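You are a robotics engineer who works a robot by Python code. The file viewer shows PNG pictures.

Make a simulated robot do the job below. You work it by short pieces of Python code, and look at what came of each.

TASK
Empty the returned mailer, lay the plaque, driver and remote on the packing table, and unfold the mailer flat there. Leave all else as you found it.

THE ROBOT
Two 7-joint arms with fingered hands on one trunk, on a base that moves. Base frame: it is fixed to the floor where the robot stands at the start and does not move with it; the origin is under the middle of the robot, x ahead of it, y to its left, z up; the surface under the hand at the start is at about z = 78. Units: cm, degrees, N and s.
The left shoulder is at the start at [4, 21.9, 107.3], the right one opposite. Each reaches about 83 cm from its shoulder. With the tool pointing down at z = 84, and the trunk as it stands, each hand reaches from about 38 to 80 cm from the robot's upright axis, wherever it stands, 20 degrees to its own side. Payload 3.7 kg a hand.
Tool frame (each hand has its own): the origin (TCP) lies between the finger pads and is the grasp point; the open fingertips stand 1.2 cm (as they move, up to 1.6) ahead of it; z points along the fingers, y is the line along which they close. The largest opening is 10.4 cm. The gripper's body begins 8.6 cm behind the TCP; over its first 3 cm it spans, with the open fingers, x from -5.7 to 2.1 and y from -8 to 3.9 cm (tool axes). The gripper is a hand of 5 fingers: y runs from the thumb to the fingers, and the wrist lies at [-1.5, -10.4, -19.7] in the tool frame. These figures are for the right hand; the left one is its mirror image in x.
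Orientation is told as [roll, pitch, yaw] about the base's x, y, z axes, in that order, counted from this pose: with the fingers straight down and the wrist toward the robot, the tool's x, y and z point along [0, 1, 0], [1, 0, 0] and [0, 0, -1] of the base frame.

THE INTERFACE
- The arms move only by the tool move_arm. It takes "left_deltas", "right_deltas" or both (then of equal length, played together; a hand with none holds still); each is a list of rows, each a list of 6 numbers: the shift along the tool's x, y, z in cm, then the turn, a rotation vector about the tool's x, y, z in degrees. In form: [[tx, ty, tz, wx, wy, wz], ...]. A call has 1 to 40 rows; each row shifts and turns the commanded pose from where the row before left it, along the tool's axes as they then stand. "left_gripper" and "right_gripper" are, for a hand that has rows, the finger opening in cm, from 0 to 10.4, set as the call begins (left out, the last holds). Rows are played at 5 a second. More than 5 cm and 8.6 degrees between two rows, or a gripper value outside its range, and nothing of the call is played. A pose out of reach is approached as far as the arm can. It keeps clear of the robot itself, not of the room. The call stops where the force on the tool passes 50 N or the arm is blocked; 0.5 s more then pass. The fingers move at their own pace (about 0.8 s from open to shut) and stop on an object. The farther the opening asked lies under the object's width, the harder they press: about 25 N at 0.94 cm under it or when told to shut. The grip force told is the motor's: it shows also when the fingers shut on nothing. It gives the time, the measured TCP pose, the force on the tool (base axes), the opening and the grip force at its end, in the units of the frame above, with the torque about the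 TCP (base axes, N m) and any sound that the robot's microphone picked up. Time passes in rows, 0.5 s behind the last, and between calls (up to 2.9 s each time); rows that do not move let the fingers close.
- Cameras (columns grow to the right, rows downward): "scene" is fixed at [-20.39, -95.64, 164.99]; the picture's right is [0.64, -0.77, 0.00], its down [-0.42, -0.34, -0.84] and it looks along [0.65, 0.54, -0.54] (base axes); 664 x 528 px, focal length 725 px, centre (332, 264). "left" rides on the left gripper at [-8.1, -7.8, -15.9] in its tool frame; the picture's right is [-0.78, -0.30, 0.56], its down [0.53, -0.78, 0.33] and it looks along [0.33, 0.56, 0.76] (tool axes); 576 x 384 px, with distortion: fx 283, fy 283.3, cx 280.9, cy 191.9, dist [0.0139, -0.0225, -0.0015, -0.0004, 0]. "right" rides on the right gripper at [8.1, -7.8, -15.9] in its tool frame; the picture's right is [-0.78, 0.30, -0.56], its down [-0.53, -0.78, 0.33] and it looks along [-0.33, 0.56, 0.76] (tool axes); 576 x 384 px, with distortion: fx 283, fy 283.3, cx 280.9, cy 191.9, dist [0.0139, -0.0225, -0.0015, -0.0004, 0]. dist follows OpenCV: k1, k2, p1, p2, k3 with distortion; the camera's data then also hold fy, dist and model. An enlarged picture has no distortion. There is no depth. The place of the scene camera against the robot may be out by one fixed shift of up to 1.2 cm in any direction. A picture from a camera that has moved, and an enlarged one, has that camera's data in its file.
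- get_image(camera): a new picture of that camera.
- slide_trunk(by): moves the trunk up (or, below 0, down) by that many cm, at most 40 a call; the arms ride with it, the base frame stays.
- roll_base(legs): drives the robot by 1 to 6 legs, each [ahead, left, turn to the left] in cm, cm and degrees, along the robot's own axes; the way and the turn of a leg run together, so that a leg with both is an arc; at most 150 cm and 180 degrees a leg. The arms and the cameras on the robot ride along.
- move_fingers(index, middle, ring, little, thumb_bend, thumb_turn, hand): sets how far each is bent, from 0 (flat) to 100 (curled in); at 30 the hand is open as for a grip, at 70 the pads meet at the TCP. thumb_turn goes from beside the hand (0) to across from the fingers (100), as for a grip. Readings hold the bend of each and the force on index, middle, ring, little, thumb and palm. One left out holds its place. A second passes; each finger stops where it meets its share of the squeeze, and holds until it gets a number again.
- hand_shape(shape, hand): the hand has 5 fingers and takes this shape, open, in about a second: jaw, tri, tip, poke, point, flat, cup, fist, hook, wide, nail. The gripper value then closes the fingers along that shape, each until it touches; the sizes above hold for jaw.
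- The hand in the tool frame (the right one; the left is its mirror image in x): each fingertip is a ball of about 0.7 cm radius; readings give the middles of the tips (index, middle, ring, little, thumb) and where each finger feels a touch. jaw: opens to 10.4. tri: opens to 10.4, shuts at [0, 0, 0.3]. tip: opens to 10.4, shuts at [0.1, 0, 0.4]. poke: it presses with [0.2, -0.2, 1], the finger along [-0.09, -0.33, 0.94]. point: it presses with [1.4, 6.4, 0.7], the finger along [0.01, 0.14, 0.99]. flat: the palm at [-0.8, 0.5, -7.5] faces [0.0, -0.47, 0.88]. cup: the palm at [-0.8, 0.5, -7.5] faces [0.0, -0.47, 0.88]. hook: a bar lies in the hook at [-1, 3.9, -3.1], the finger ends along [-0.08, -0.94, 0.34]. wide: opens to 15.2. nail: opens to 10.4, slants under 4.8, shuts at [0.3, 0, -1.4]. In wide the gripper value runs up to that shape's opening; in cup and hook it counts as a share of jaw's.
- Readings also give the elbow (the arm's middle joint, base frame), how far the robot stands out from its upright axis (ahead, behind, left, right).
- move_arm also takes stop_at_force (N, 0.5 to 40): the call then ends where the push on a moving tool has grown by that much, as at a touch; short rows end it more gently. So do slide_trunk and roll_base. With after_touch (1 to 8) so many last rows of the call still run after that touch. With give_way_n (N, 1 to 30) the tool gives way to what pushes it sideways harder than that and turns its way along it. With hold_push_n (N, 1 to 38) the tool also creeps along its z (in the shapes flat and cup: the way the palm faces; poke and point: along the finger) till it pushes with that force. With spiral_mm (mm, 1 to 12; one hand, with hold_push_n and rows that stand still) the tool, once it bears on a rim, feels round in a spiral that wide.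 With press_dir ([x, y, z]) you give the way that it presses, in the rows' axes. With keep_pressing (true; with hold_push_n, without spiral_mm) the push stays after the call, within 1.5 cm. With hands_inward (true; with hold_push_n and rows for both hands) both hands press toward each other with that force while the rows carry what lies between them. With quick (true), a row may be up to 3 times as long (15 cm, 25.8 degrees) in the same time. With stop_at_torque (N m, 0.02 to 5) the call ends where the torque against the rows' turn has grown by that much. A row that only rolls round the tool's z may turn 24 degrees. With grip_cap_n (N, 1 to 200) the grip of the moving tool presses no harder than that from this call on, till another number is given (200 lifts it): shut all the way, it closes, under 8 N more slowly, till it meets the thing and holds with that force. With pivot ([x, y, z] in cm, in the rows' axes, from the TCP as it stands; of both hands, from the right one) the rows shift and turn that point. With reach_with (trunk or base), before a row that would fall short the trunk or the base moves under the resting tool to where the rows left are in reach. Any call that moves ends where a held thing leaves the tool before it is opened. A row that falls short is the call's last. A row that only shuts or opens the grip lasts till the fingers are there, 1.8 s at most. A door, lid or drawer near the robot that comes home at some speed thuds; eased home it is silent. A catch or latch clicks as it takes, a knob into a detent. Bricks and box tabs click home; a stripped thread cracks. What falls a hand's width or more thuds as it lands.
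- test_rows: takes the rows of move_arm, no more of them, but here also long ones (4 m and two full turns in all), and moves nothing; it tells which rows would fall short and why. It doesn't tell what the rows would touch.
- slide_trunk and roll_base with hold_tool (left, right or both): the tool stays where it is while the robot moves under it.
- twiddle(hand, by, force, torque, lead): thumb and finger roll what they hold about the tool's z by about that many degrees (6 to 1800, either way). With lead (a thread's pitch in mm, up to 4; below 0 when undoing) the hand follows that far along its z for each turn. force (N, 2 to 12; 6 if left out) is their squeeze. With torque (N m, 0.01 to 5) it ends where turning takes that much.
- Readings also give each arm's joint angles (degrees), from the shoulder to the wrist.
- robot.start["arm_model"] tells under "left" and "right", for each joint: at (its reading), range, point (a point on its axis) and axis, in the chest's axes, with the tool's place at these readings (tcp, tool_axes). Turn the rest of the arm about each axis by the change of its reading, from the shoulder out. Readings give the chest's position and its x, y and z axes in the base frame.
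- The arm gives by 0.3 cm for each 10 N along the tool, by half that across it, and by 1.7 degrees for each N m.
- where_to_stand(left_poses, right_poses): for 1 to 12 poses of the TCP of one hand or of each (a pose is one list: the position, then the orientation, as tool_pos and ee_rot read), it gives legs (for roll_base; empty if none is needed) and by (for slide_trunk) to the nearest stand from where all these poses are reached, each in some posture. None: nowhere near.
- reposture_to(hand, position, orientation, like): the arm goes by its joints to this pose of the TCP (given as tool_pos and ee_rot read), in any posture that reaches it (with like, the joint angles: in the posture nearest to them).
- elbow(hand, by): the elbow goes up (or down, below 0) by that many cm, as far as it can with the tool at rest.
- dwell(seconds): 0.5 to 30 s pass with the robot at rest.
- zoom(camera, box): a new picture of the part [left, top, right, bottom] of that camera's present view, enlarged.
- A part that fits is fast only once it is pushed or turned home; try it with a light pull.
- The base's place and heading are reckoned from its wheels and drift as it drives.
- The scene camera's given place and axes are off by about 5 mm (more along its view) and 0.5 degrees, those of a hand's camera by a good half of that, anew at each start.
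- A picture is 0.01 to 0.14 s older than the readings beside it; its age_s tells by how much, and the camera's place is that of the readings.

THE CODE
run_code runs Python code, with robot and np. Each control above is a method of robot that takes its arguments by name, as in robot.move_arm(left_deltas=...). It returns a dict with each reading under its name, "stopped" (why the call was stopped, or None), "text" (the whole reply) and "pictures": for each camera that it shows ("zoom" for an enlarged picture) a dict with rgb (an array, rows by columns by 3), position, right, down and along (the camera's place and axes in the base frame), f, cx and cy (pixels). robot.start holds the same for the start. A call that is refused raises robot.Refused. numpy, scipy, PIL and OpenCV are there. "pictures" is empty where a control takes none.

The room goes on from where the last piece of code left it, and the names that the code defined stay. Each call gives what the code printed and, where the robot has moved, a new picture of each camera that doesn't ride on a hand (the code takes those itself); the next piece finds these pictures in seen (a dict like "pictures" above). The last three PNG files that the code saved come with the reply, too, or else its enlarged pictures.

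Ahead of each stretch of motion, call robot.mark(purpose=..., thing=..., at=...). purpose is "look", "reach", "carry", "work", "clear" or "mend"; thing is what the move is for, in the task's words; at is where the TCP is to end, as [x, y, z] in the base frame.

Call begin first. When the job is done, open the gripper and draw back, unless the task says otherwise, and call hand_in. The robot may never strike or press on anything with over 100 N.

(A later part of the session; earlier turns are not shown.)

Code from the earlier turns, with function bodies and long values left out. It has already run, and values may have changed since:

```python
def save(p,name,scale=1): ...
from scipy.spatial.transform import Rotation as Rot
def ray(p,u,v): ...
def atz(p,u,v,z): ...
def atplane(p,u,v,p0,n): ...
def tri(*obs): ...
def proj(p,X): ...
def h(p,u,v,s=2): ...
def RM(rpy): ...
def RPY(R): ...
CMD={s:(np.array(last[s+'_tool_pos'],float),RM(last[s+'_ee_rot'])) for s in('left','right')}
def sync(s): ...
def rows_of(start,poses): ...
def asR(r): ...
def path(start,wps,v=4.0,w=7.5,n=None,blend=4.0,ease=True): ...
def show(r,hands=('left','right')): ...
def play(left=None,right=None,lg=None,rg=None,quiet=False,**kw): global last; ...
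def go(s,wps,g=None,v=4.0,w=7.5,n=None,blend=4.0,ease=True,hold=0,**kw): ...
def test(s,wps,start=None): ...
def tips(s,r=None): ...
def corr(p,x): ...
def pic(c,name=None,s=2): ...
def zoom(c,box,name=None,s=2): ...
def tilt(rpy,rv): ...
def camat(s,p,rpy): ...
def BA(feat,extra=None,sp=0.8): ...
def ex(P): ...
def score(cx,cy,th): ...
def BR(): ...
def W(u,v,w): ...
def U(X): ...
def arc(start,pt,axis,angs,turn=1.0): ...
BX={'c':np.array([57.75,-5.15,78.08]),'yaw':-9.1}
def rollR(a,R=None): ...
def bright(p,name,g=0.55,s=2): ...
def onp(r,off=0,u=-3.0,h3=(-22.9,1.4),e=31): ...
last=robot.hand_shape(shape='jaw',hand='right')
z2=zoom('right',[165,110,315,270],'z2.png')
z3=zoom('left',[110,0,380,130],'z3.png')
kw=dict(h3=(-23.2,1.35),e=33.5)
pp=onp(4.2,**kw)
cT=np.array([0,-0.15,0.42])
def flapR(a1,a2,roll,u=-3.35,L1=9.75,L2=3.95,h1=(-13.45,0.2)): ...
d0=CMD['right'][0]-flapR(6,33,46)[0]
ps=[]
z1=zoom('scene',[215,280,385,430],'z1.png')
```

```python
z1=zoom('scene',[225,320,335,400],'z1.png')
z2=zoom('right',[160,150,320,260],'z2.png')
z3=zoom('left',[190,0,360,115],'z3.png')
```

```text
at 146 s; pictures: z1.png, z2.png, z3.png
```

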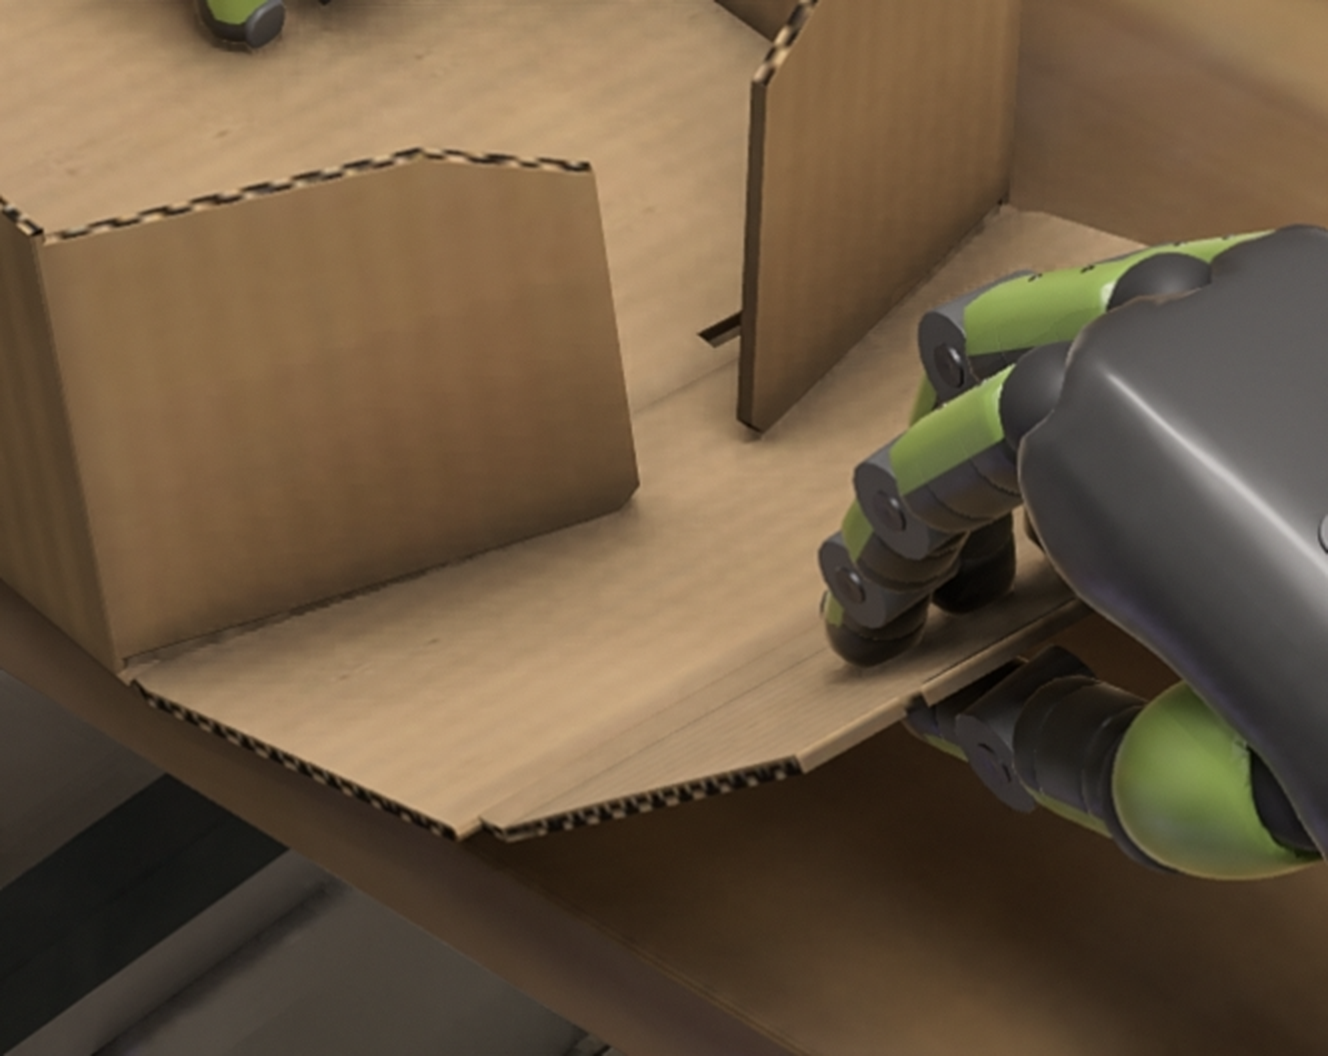

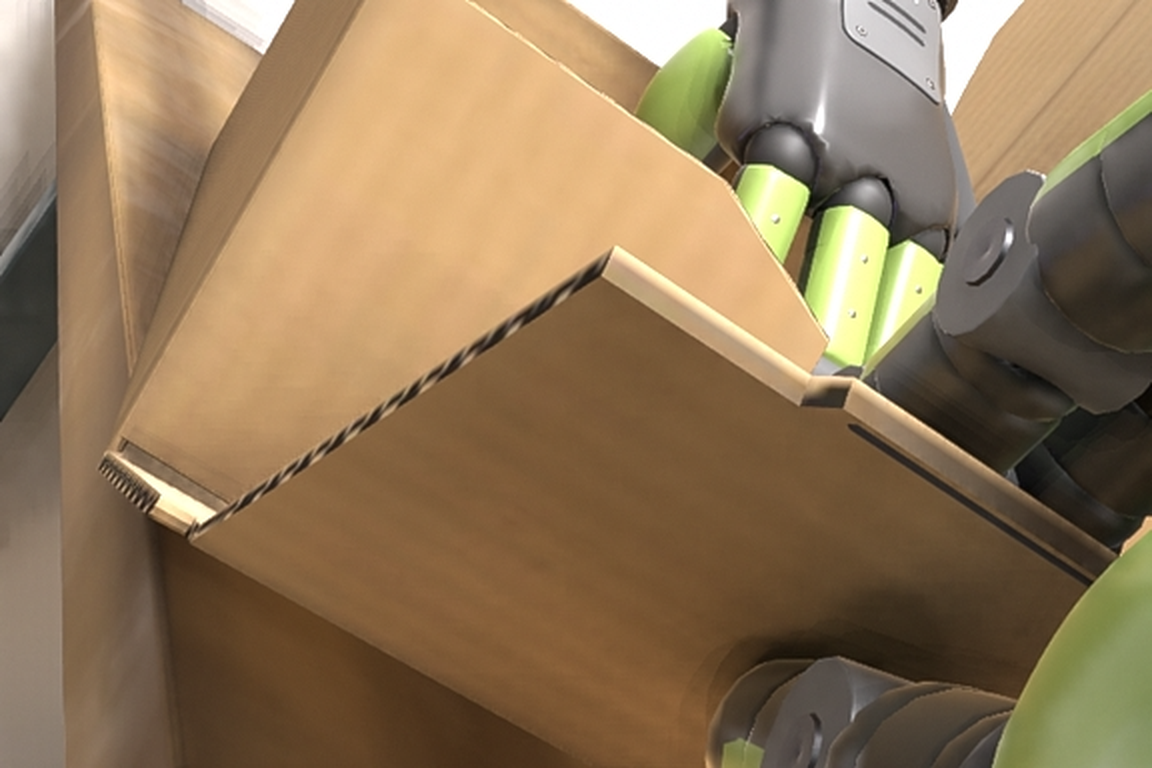

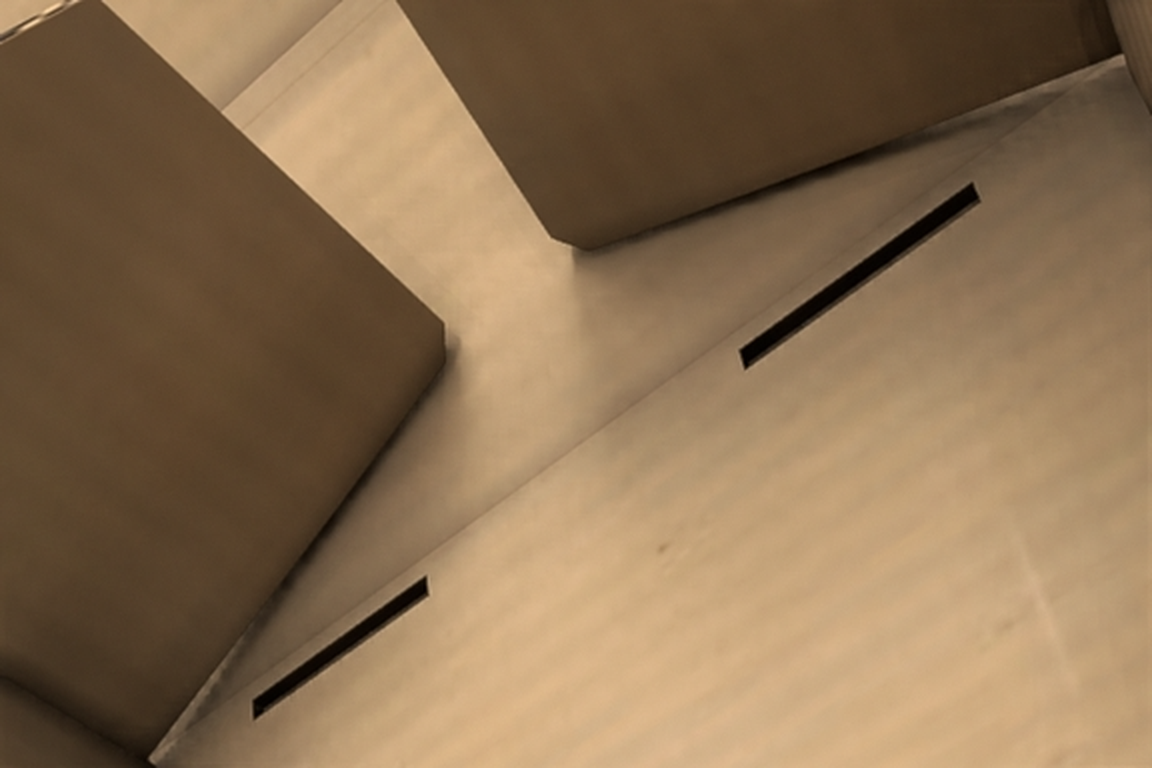

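```python
for nm,obs in {
 'free corner':[h(z1,800,763),h(z2,610,260)],
 'h3':[h(z1,508,835),h(z2,192,535)],
 'h2':[h(z1,458,832),h(z2,155,505)],
 'h1':[h(z1,135,682),h(z2,103,460)],
 'ear':[h(z1,622,508),h(z3,590,250)],
 'back ear':[h(z1,762,432),h(z3,445,365)],
}.items():
    X,e=tri(*obs);print(nm,np.round(U(X),2),e)
r=robot.dwell(seconds=0.5);last=r;show(r)
```

```text
free corner [ -8.33 -29.71   8.54] [0.04, 0.04]
h3 [ -8.57 -23.1    3.06] [0.09, 0.09]
h2 [ -8.96 -22.42   2.9 ] [0.1, 0.1]
h1 [ -8.81 -13.84   0.11] [0.1, 0.1]
ear [ -1.38 -16.34   0.95] [0.09, 0.09]
back ear [  1.39 -16.3    0.95] [0.1, 0.1]
t 146.5 stopped None
left pos [60.21, -1.5, 79.23] rot [0.8, -0.6, -89.0] F [-1.8, -4.3, 32.2] T [0.51, 0.05, 0.08] open 9.0 grip 0.5
   bend [36.0, 34.0, 35.0, 36.0, 35.0, 97.0] ff [2.7, 8.9, 0.0, 0.1, 20.2, 0.0] elbow [33.88, 19.64, 96.71] q [67.8, -1.8, -37.5, 36.2, 68.2, -81.4, -66.6]
right pos [50.35, -30.42, 84.33] rot [0.6, -51.1, 80.1] F [-0.9, 3.5, -3.6] T [-0.07, -0.13, 0.14] open 0.0 grip 12.2
   bend [71.0, 71.0, 71.0, 71.0, 70.0, 100.0] ff [3.0, 2.6, 2.5, 3.4, 12.2, 0.0] elbow [20.52, -43.27, 90.15] q [39.4, 43.0, -16.9, 50.9, 131.5, -95.8, -89.9]
   TEXT ['left_touch: [[-0.91, 5.52, 1.02], [0.72, 5.56, 1.04], -, -, [-0.41, -5.99, 0.86]]', 'right_touch: [[0.58, -0.14, 0.28], [-1.09, 0.03, 0.41], [-2.83, -0.06, -0.03], [-4.33, 0.05, -1.16], [0.01, -0.36, 0.2]]']
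   out [66.3, 39.6, 27.9, 56.6] chest [-0.09, -0.29, 106.99]
at 147 s; pictures: scene
```

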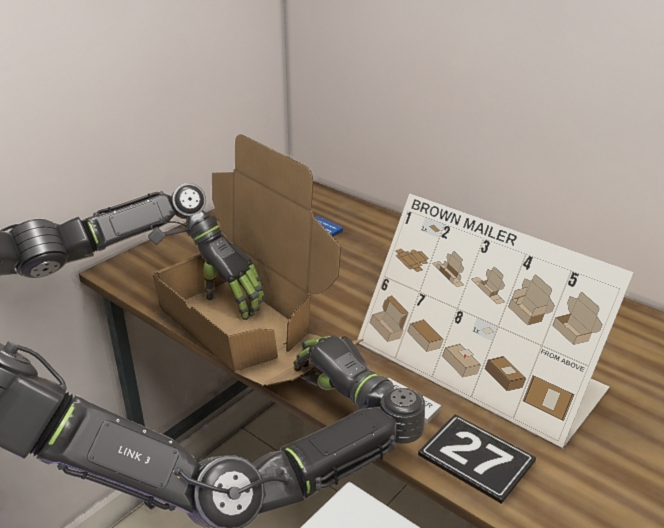

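```python
cur=CMD['right'];print(U(cur[0]),U(flapR(18,40,51)[0]+d0))
ps=[]
S=[0,4,7,12,19]
for i in range(1,20):
    a1=np.interp(i,S,[18.5,22,30,45,66]);a2=np.interp(i,S,[40,52,55,50,41]);ro=np.interp(i,S,[51,51,52,55,60])
    p,R=flapR(a1,a2,ro);ps.append((p+d0*0.7,R))
robot.mark(purpose='work',thing='mailer right side flap',at=[float(x) for x in ps[-1][0]])
play(right=ps,stop_at_force=9)
print(np.round(U(last['right_tool_pos']),2),last['left_force'])
z1=zoom('scene',[215,280,385,430],'z1.png');pr=pic('right','r.png');pl=pic('left','l.png')
```

```text
[ -3.34 -26.08   6.28] [ -3.   -25.97   6.11]
t 148.9 stopped stopped in row 9 (right hand): the force on the tool changed by as much as was asked; the commanded pose now lies on the row's line, as far along as the tool got
right pos [50.63, -29.04, 86.28] rot [0.7, -51.4, 81.3] F [-1.5, -2.0, -7.3] T [-0.29, 0.0, 0.27] open 0.0 grip 12.4
   bend [72.0, 72.0, 71.0, 70.0, 70.0, 100.0] ff [2.8, 1.1, 0.6, 5.8, 15.8, 0.0] elbow [20.94, -42.9, 90.06] q [40.4, 42.4, -16.6, 54.6, 131.3, -94.6, -86.1]
   TEXT ['left_touch: [[-0.89, 5.55, 1.0], [0.71, 5.66, 0.99], -, -, [-0.36, -5.99, 0.96]]', 'right_touch: [[0.54, -0.32, -0.01], [-1.1, -0.29, 0.01], [-2.67, -0.19, -0.28], [-4.86, 0.88, -3.28], [0.01, -0.91, 0.63]]', "right joints allow a turn about the tool's z of: [260.0, -30.0]", "stopped in row 9 (right hand): the force on the tool changed by as much as was asked; the commanded pose now lies on the row's line, as far along as the tool got"]
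   out [66.4, 39.6, 27.9, 55.1] chest [-0.15, -0.23, 107.1]
[ -3.25 -24.72   8.2 ] [-0.8, -2.6, 32.6]
at 149 s; pictures: scene, z1.png, r.png, l.png
```

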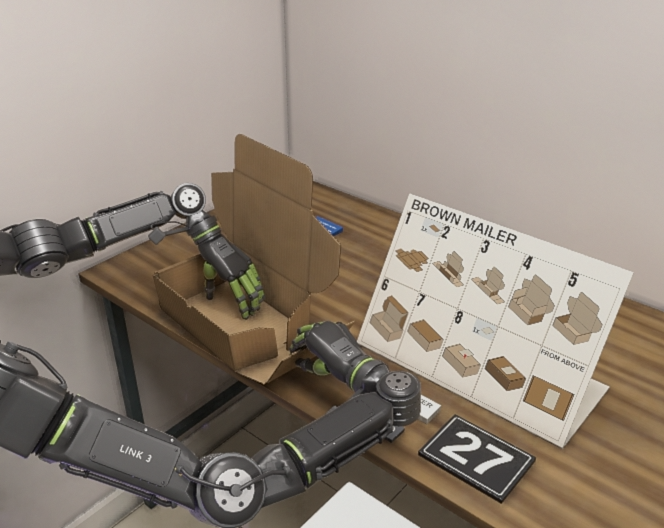

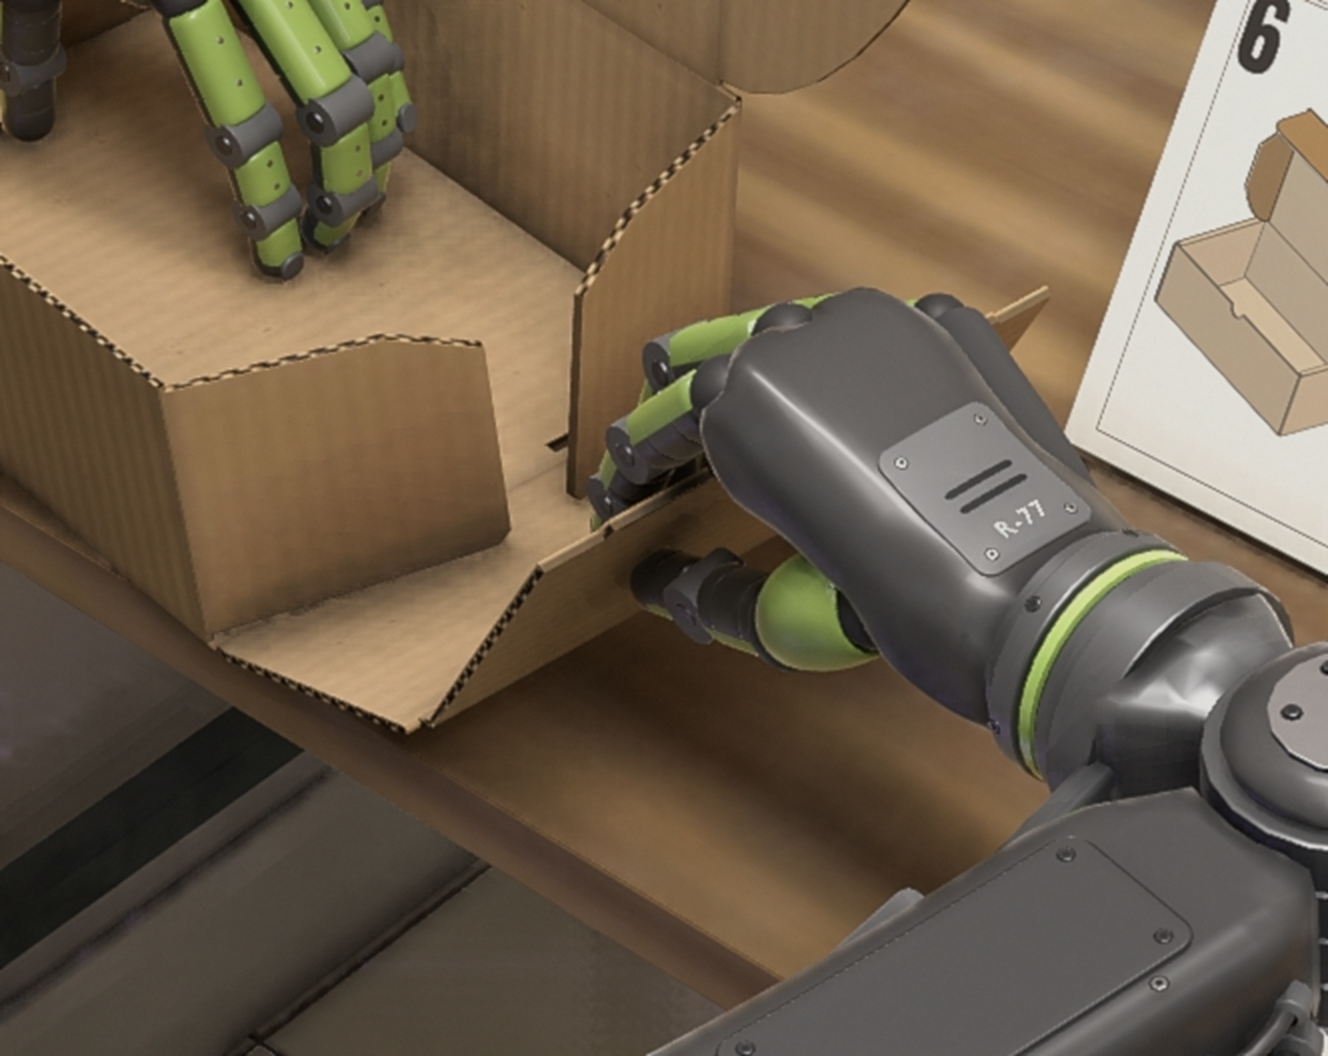

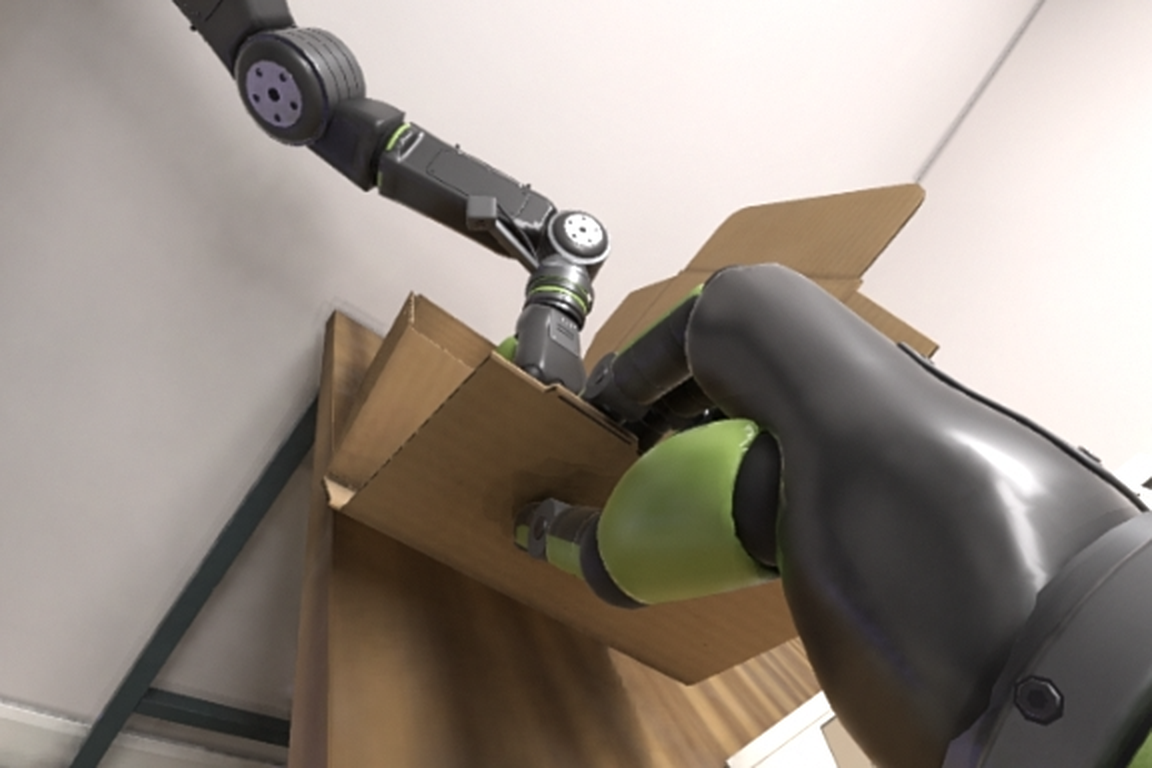

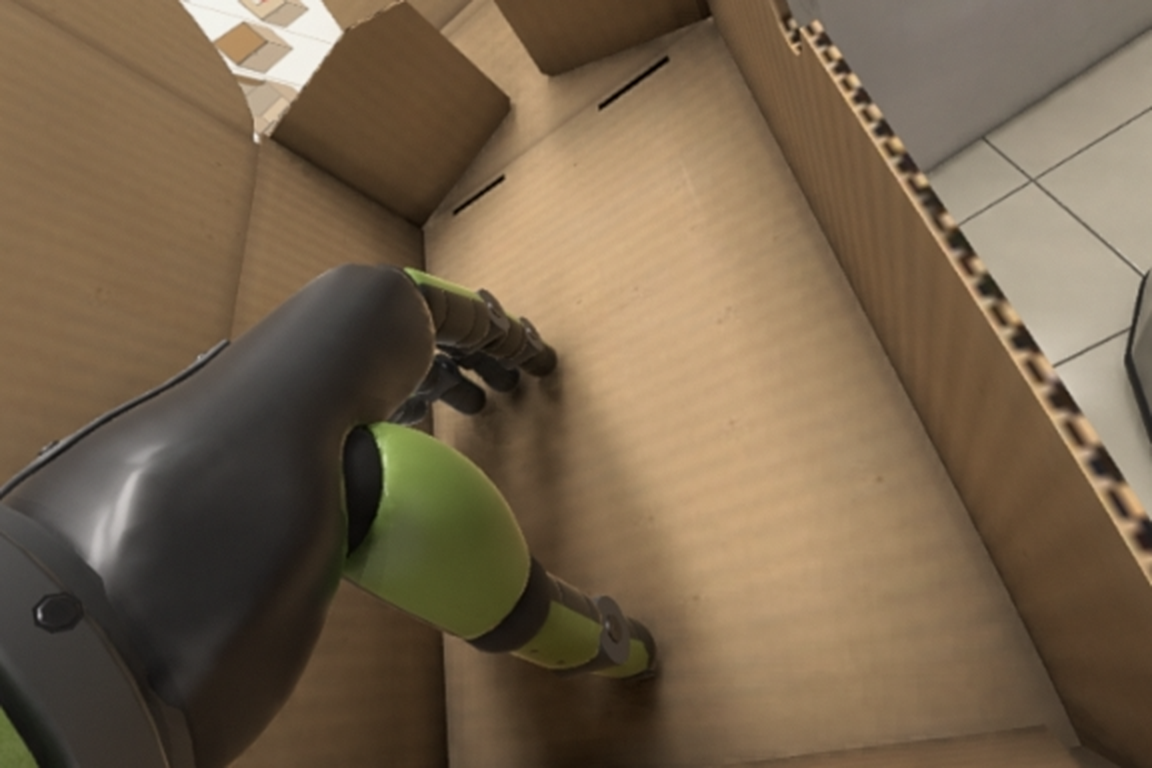

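```python
def Rf(p=0,yaw=0,roll=0):
    # hand with fingers toward +u; p>0: tips lead to +u ; roll>0: wrist leans to -v
    B=BR()
    return Rot.from_rotvec(B[:,0]*roll,degrees=True).as_matrix()@Rot.from_rotvec(-B[:,1]*p,degrees=True).as_matrix()@RM([0,0,BX['yaw']+yaw])
print(np.round(BR().T@Rf(15),2))
JAW=np.array([[0.6,5.9,0.3],[-1.1,5.9,0.4],[-2.8,6,0],[-4.3,5.7,-1.9],[0,-6,0.2],[0.9,7.4,-4.5],[-5.5,6.5,-5.5],[-5.7,3.9,-10],[2.1,3.9,-10],[1,-8,-9],[8.1,-7.8,-15.9]])
def keypts(pose,side='right',P=JAW):
    P=P*[1 if side=='right' else -1,1,1]
    return U(pose[0]+P@pose[1].T)
wps=[(W(-3,-28.8,9.3),rollR(49)),(W(-3,-30,15),rollR(35)),(W(-2.5,-21,15.5),Rf(2,45,10)),(W(-0.5,-10.5,14),Rf(5,3)),(W(0.3,-9.3,11.5),Rf(5)),(W(0.3,-9.3,6.0),Rf(5))]
ps=path(CMD['right'],wps,v=3.5,w=7.5,blend=2.5)
print(len(ps))
for q in ps:
    K=keypts(q);print(np.round(U(q[0]),1),'thumb',np.round(K[4],1),'ring',np.round(K[2],1),'little',np.round(K[3],1),'umax',K[:,0].max().round(1),'vmax',K[:10,1].max().round(1))
test('right',ps)
```

```text
[[-0.    0.97  0.26]
 [ 1.    0.   -0.  ]
 [ 0.    0.26 -0.97]]
20
[ -3.2 -25.8   8.5] thumb [ -3.2 -29.5   3.7] ring [ -0.4 -22.   13.1] little [  1.1 -23.6  14.1] umax 2.6 vmax -21.8
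[ -3.  -28.4   9.7] thumb [ -3.  -32.2   5.1] ring [ -0.2 -24.3  14.2] little [  1.3 -25.9  15.2] umax 2.7 vmax -24.1
[ -3.  -29.4  12.3] thumb [ -3.  -33.8   8.2] ring [ -0.2 -24.9  16.3] little [  1.3 -26.4  17.5] umax 2.7 vmax -24.8
[ -3.  -29.6  14.6] thumb [ -3.1 -34.4  11. ] ring [ -0.  -24.8  18. ] little [  1.4 -26.2  19.4] umax 2.7 vmax -24.6
[ -2.9 -28.6  15.1] thumb [ -3.6 -33.6  11.8] ring [  0.6 -23.8  18.1] little [  2.  -25.3  19.5] umax 3.2 vmax -23.4
[ -2.9 -27.3  15.1] thumb [ -4.2 -32.4  12.2] ring [  1.2 -22.8  17.7] little [  2.5 -24.3  19.2] umax 3.7 vmax -22.0
[ -2.8 -26.   15.2] thumb [ -4.8 -31.1  12.6] ring [  1.9 -21.9  17.4] little [  3.1 -23.4  18.9] umax 4.3 vmax -20.7
[ -2.7 -24.7  15.3] thumb [ -5.3 -29.7  13.1] ring [  2.4 -21.   17.1] little [  3.5 -22.5  18.6] umax 4.7 vmax -19.5
[ -2.6 -23.5  15.4] thumb [ -5.9 -28.2  13.5] ring [  2.9 -20.2  16.7] little [  3.9 -21.8  18.3] umax 5.2 vmax -18.4
[ -2.6 -22.2  15.4] thumb [ -6.3 -26.6  14. ] ring [  3.4 -19.4  16.4] little [  4.3 -21.   18. ] umax 5.5 vmax -17.1
[ -2.4 -20.8  15.4] thumb [ -6.7 -24.8  14.3] ring [  3.8 -18.7  16.1] little [  4.6 -20.3  17.8] umax 5.8 vmax -15.9
[ -2.1 -19.1  15.2] thumb [ -6.9 -22.6  14.2] ring [  4.3 -17.7  15.8] little [  4.9 -19.4  17.5] umax 6.1 vmax -14.6
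[ -1.8 -17.3  15. ] thumb [ -7.  -20.2  14.1] ring [  4.8 -16.7  15.5] little [  5.2 -18.4  17.2] umax 6.2 vmax -13.4
[ -1.5 -15.5  14.7] thumb [ -6.9 -17.8  13.9] ring [  5.1 -15.8  15.2] little [  5.3 -17.4  17. ] umax 6.2 vmax -12.2
[ -1.1 -13.7  14.5] thumb [ -6.8 -15.3  13.7] ring [  5.4 -14.8  15. ] little [  5.4 -16.4  16.8] umax 6.2 vmax -11.1
[ -0.8 -11.9  14.2] thumb [ -6.7 -12.8  13.5] ring [  5.6 -13.8  14.7] little [  5.3 -15.4  16.6] umax 6.0 vmax -9.5
[ -0.3 -10.2  13.1] thumb [ -6.2 -10.5  12.4] ring [  5.8 -12.8  13.7] little [  5.5 -14.3  15.5] umax 6.7 vmax -8.0
[ 0.3 -9.4 10.3] thumb [-5.7 -9.4  9.6] ring [  6.2 -12.2  10.8] little [  5.8 -13.7  12.7] umax 7.2 vmax -7.3
[ 0.3 -9.3  7.2] thumb [-5.7 -9.3  6.4] ring [  6.3 -12.1   7.7] little [  5.8 -13.6   9.5] umax 7.3 vmax -7.2
[ 0.3 -9.3  6. ] thumb [-5.7 -9.3  5.3] ring [  6.3 -12.1   6.5] little [  5.8 -13.6   8.4] umax 7.3 vmax -7.2
every row is in reach
right fingertips at the last pose, as now bent (base frame): [[57.2, -13.9, 84.2], [56.9, -15.5, 84.2], [56.7, -17.1, 84.5], [56.6, -18.8, 85.5], [55.6, -14.2, 83.9]]
at 149 s; pictures: scene
```

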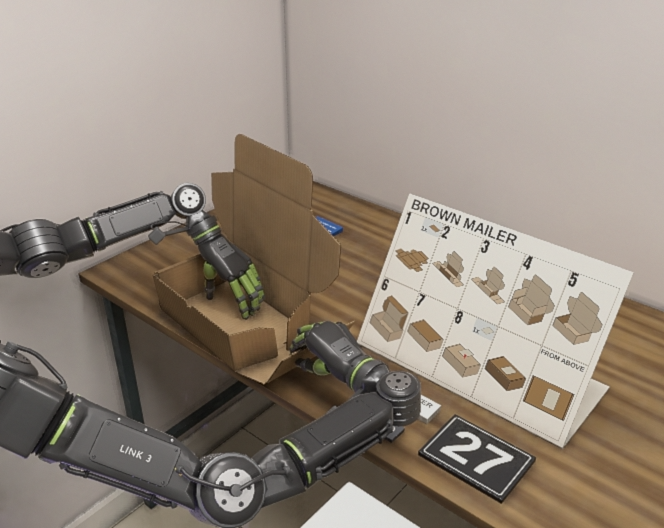

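```python
wps[0]=(W(-3,-29.6,9.0),rollR(49));wps[1]=(W(-3,-30.5,15),rollR(35))
c=CMD['right']
st=(W(-3.2,-25.3,7.8),rollR(51))
ps=[((c[0]+st[0])/2,c[1]),st]+path(st,wps,v=3.5,w=7.5,blend=2.5)
robot.mark(purpose='reach',thing='mailer right ears',at=[float(x) for x in ps[-1][0]])
play(right=ps,rg=10.4)
print(np.round(U(tips('right')),2),last['left_force'])
z1=zoom('scene',[150,200,400,420],'z1.png');pr=pic('right','r.png');pl=pic('left','l.png')
```

```text
t 153.8 stopped None
right pos [57.12, -14.38, 84.66] rot [0.4, -5.4, -10.1] F [-0.8, -0.1, 2.9] T [-0.16, -0.16, -0.06] open 9.81 grip 0.0
   bend [31.0, 30.0, 30.0, 31.0, 33.0, 97.0] ff [0.1, 0.0, 0.1, 2.9, 0.0, 0.0] elbow [29.41, -36.73, 94.94] q [62.3, 31.5, -59.9, 100.9, 29.7, -90.1, 63.7]
   TEXT ['left_touch: [[-0.94, 5.54, 1.0], [0.71, 5.59, 0.99], -, -, [-0.37, -6.02, 0.86]]', 'right_touch: [-, -, -, [-4.67, 6.25, -1.59], -]', "right joints allow a turn about the tool's z of: [130.0, -150.0]"]
   out [66.3, 39.6, 28.0, 44.6] chest [-0.16, -0.19, 107.15]
[[  6.72  -8.71   6.86]
 [  6.76 -10.42   6.78]
 [  6.77 -12.08   7.08]
 [  6.07 -13.6    8.95]
 [ -4.96  -9.09   5.8 ]] [1.3, -3.9, 30.6]
at 154 s; pictures: scene, z1.png, r.png, l.png
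```

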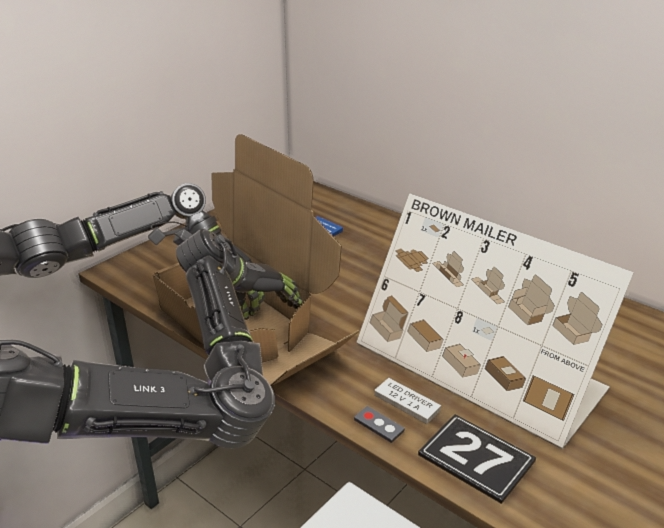

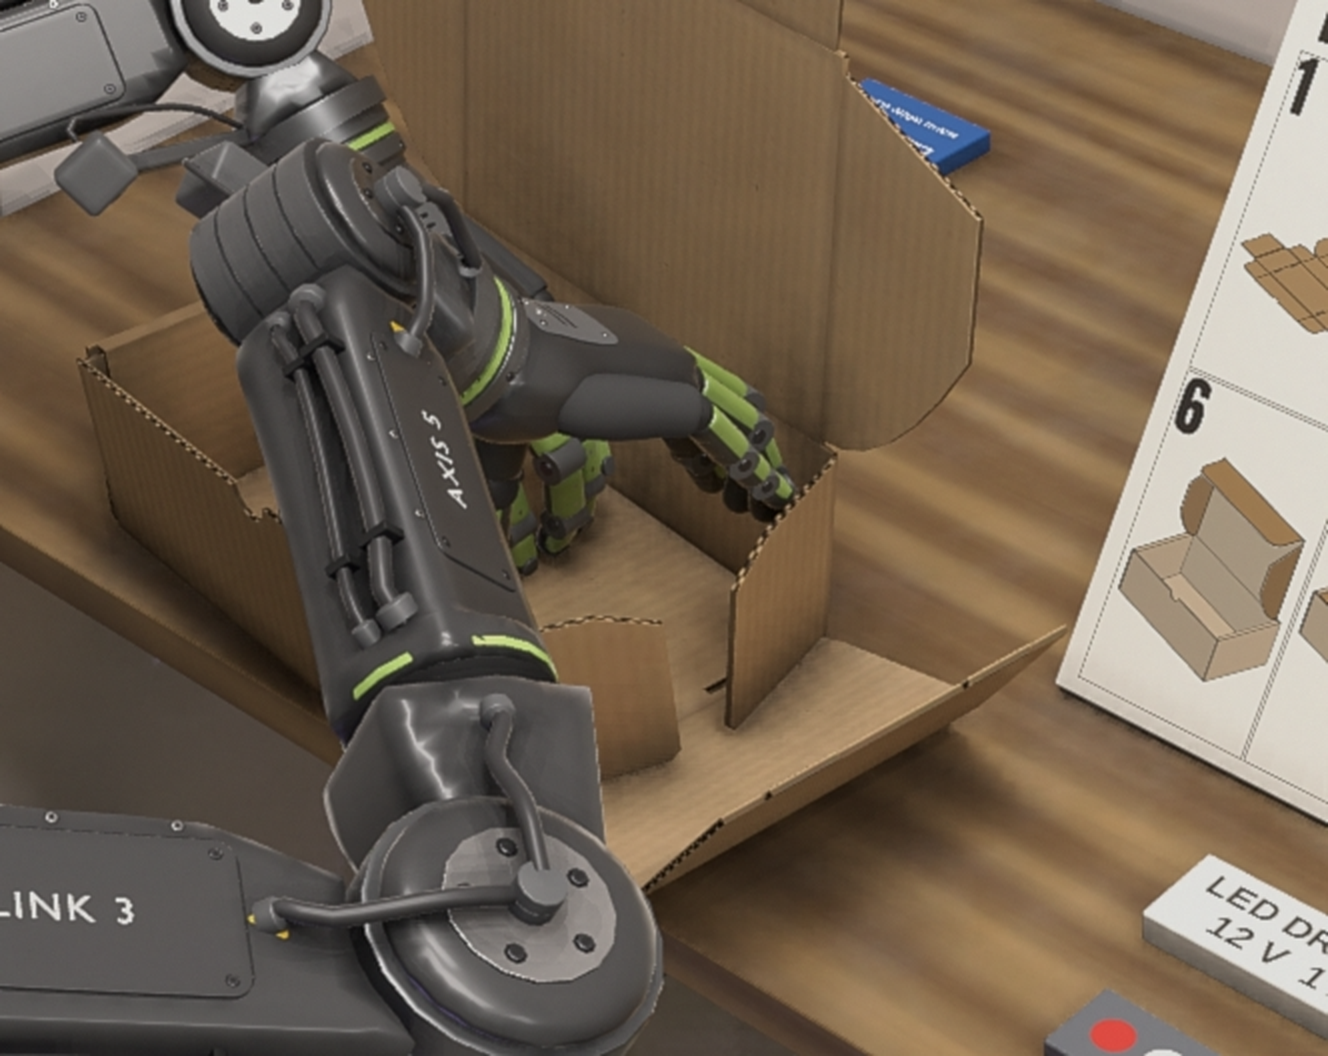

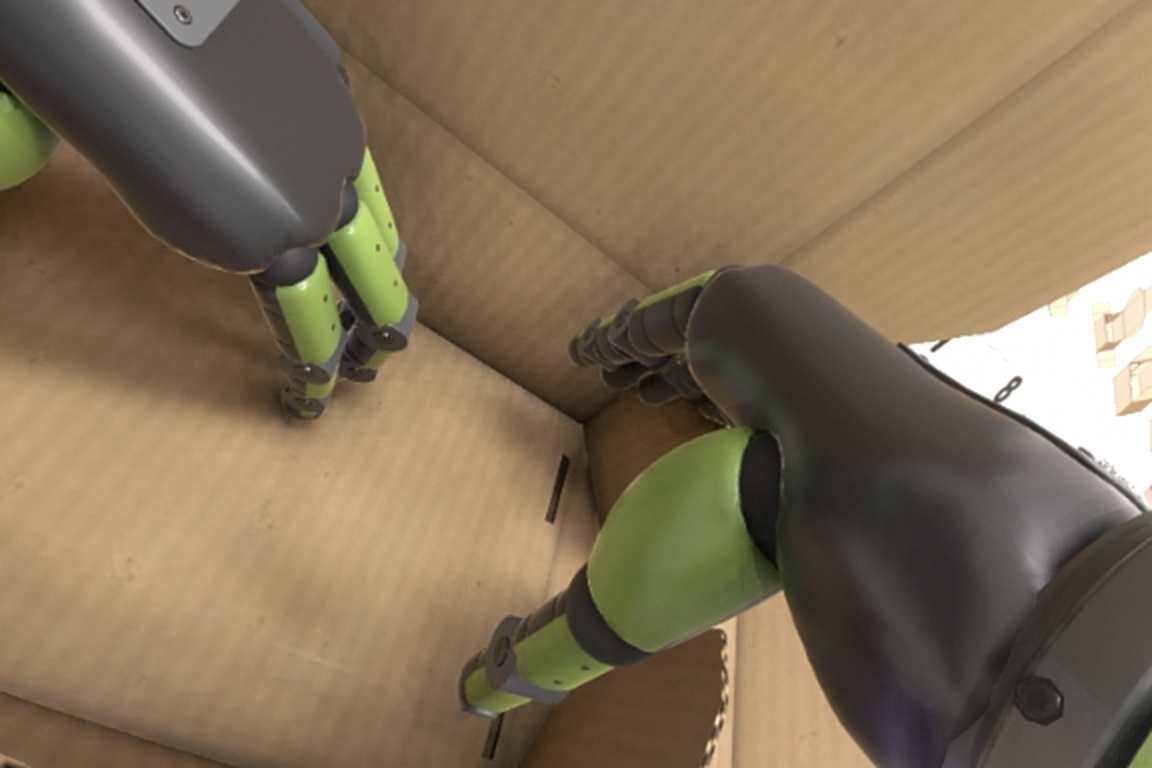

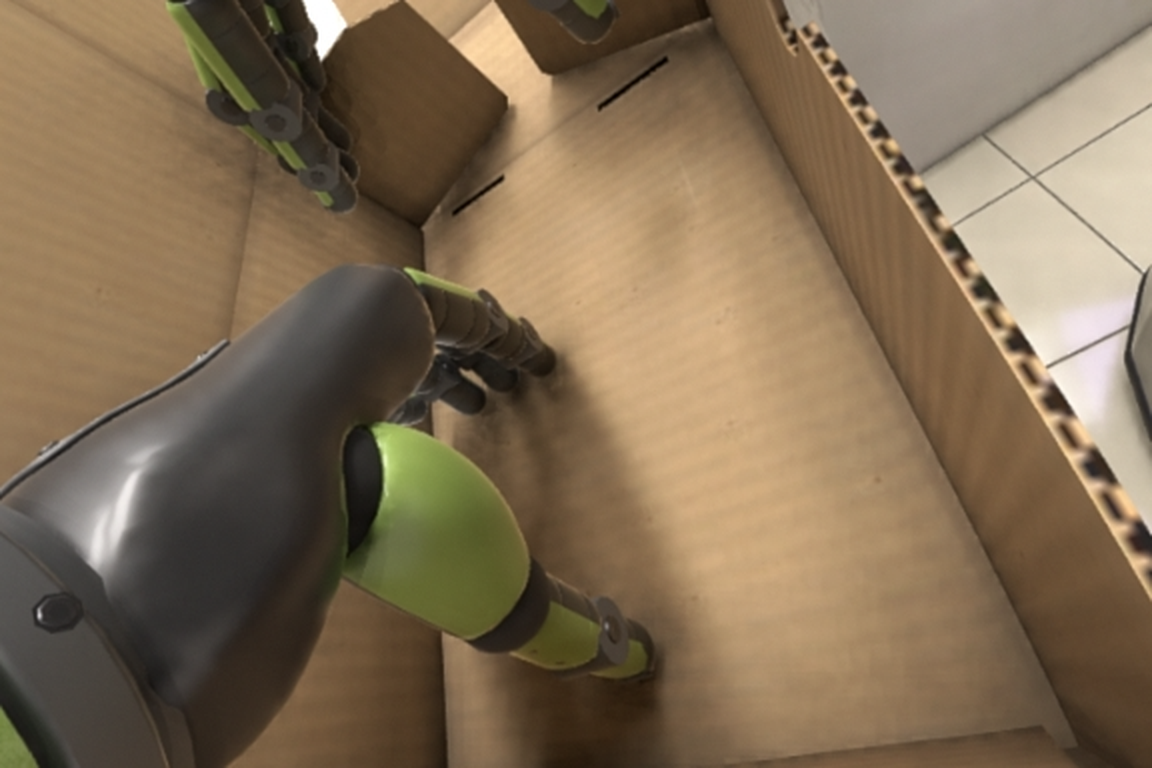

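```python
wps=[(W(0.3,-10.0,7.2),Rf(5)),(W(0.3,-14.8,7.1),Rf(5)),(W(0.8,-17.4,6.4),Rf(6)),(W(3.6,-17.6,5.6),Rf(10))]
robot.mark(purpose='work',thing='mailer right ears',at=[float(x) for x in wps[-1][0]])
go('right',wps,v=1.4,w=4,blend=1.0,stop_at_force=12)
print(np.round(U(tips('right')),2),last['left_force'])
z1=zoom('scene',[200,230,400,400],'z1.png');pr=pic('right','r.png');pl=pic('left','l.png')
```

```text
t 158.8 stopped None
right pos [58.58, -23.11, 83.85] rot [0.4, -9.9, -10.1] F [-1.1, -1.1, -0.3] T [0.0, -0.02, -0.03] open 9.8 grip 0.1
   bend [31.0, 30.0, 30.0, 31.0, 34.0, 97.0] ff [0.4, 0.1, 0.0, 0.1, 0.1, 0.0] elbow [24.66, -42.46, 94.83] q [57.0, 43.3, -55.4, 102.2, 29.3, -78.7, 57.9]
   TEXT ['left_touch: [[-0.81, 5.41, 1.03], [0.79, 5.59, 1.06], -, -, [-0.42, -6.14, 0.98]]', 'right_touch: [[1.01, 6.43, 0.68], -, -, -, -]', "right joints allow a turn about the tool's z of: [150.0, -150.0]"]
   out [66.3, 39.6, 28.0, 50.4] chest [-0.11, -0.24, 107.15]
[[  9.39 -17.12   6.42]
 [  9.55 -18.81   6.44]
 [  9.56 -20.48   6.84]
 [  8.85 -22.01   8.64]
 [ -2.3  -17.45   4.6 ]] [0.0, -4.3, 31.8]
at 161 s; pictures: scene, z1.png, r.png, l.png
```

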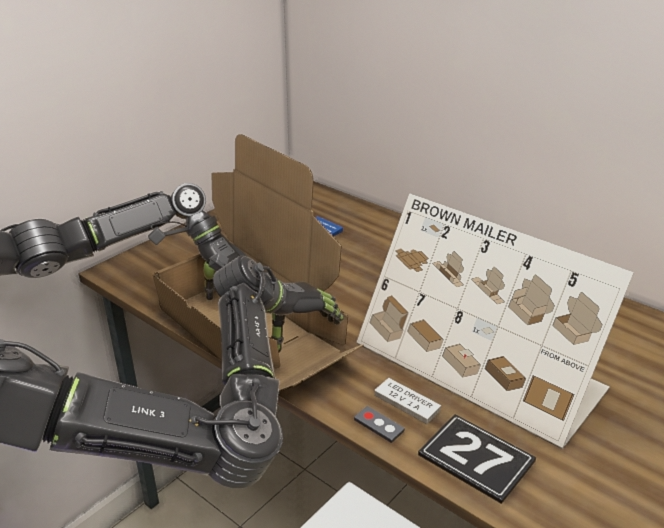

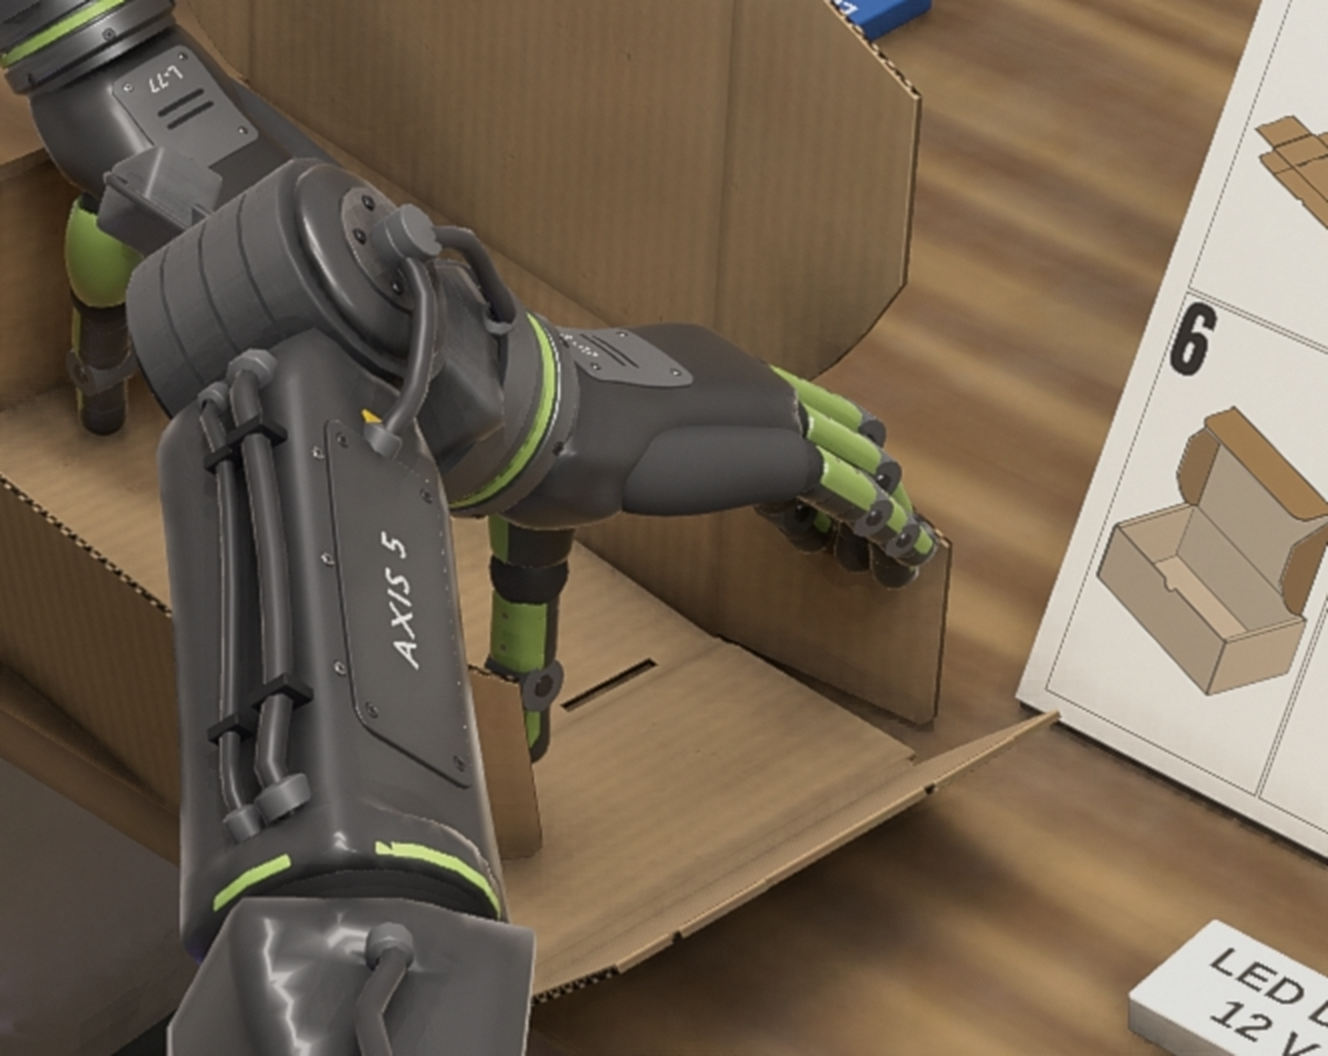

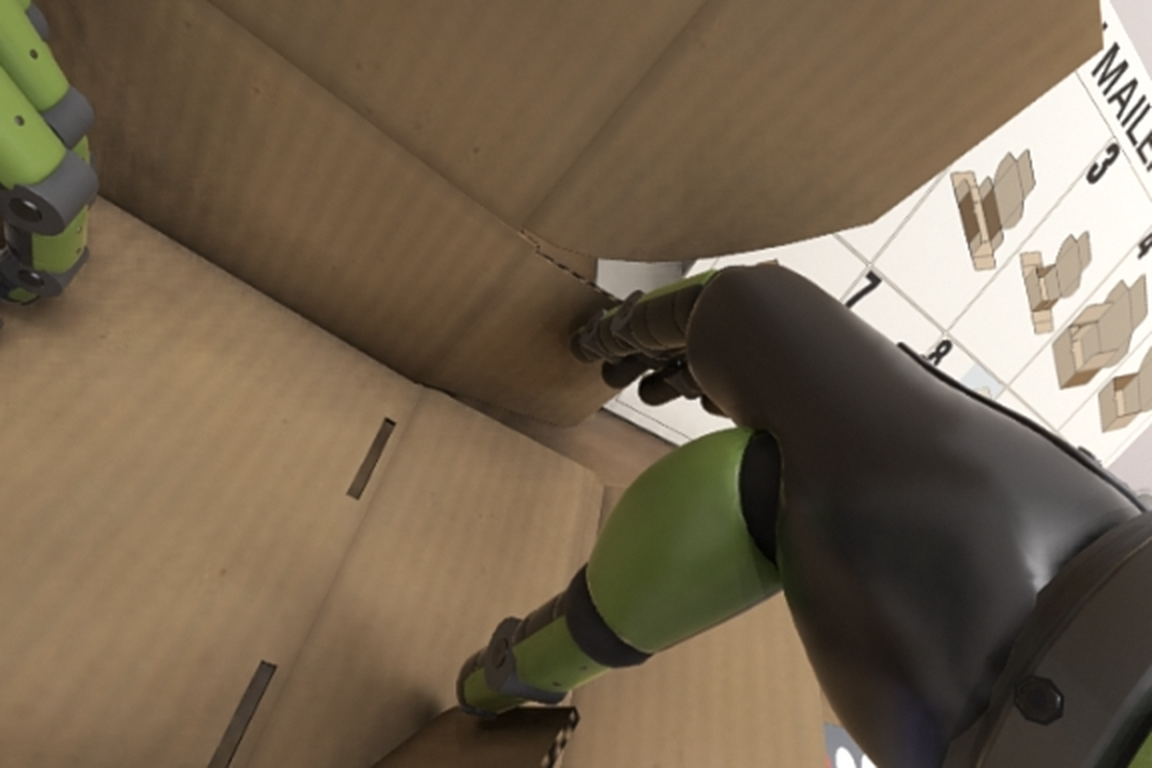

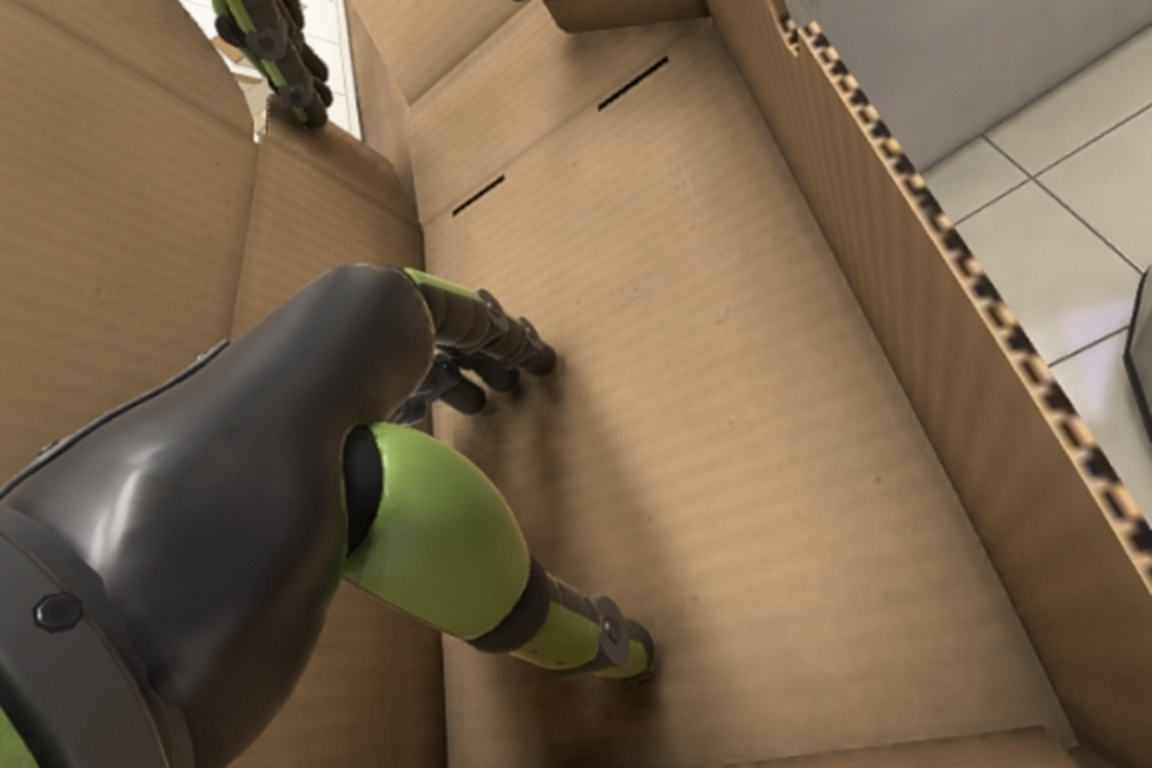

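```python
X,e=tri(h(z1,925,722),h(pr,568,426));print('back ear low corner',np.round(U(X),2),e)
wps=[(W(0,-17.8,6.0),Rf(5)),(W(-3.9,-17.8,6.4),Rf(0))]
robot.mark(purpose='work',thing='mailer right ears',at=[float(x) for x in wps[-1][0]])
go('right',wps,v=1.4,w=4,blend=1.0,stop_at_force=12)
print(np.round(U(tips('right')),2),last['left_force'])
z1=zoom('scene',[200,230,400,400],'z1.png');pr=pic('right','r.png');pl=pic('left','l.png')
```

```text
back ear low corner [ 11.15 -20.69  -0.03] [0.23, 0.23]
t 164.4 stopped None
right pos [51.2, -22.12, 84.66] rot [0.5, 0.0, -9.8] F [0.3, 0.3, -0.5] T [-0.02, -0.02, 0.03] open 9.34 grip 0.0
   bend [31.0, 30.0, 30.0, 31.0, 37.0, 97.0] ff [0.0, 0.0, 0.1, 0.0, 0.5, 0.1] elbow [23.73, -44.11, 95.95] q [57.3, 47.2, -53.7, 113.4, 40.5, -90.8, 60.9]
   TEXT ['left_touch: [[-0.83, 5.52, 1.03], [0.69, 5.64, 1.04], -, -, [-0.4, -6.12, 0.82]]', 'right_touch: [-, -, -, -, [0.43, -6.14, 0.11]]', "right joints allow a turn about the tool's z of: [120.0, -210.0]"]
   out [66.3, 39.6, 28.0, 51.9] chest [-0.23, -0.17, 107.19]
[[  2.04 -17.19   6.28]
 [  2.14 -18.97   6.22]
 [  2.22 -20.64   6.61]
 [  1.84 -22.18   8.49]
 [ -9.12 -17.65   6.29]] [0.0, -2.8, 32.1]
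at 167 s; pictures: scene, z1.png, r.png, l.png
```

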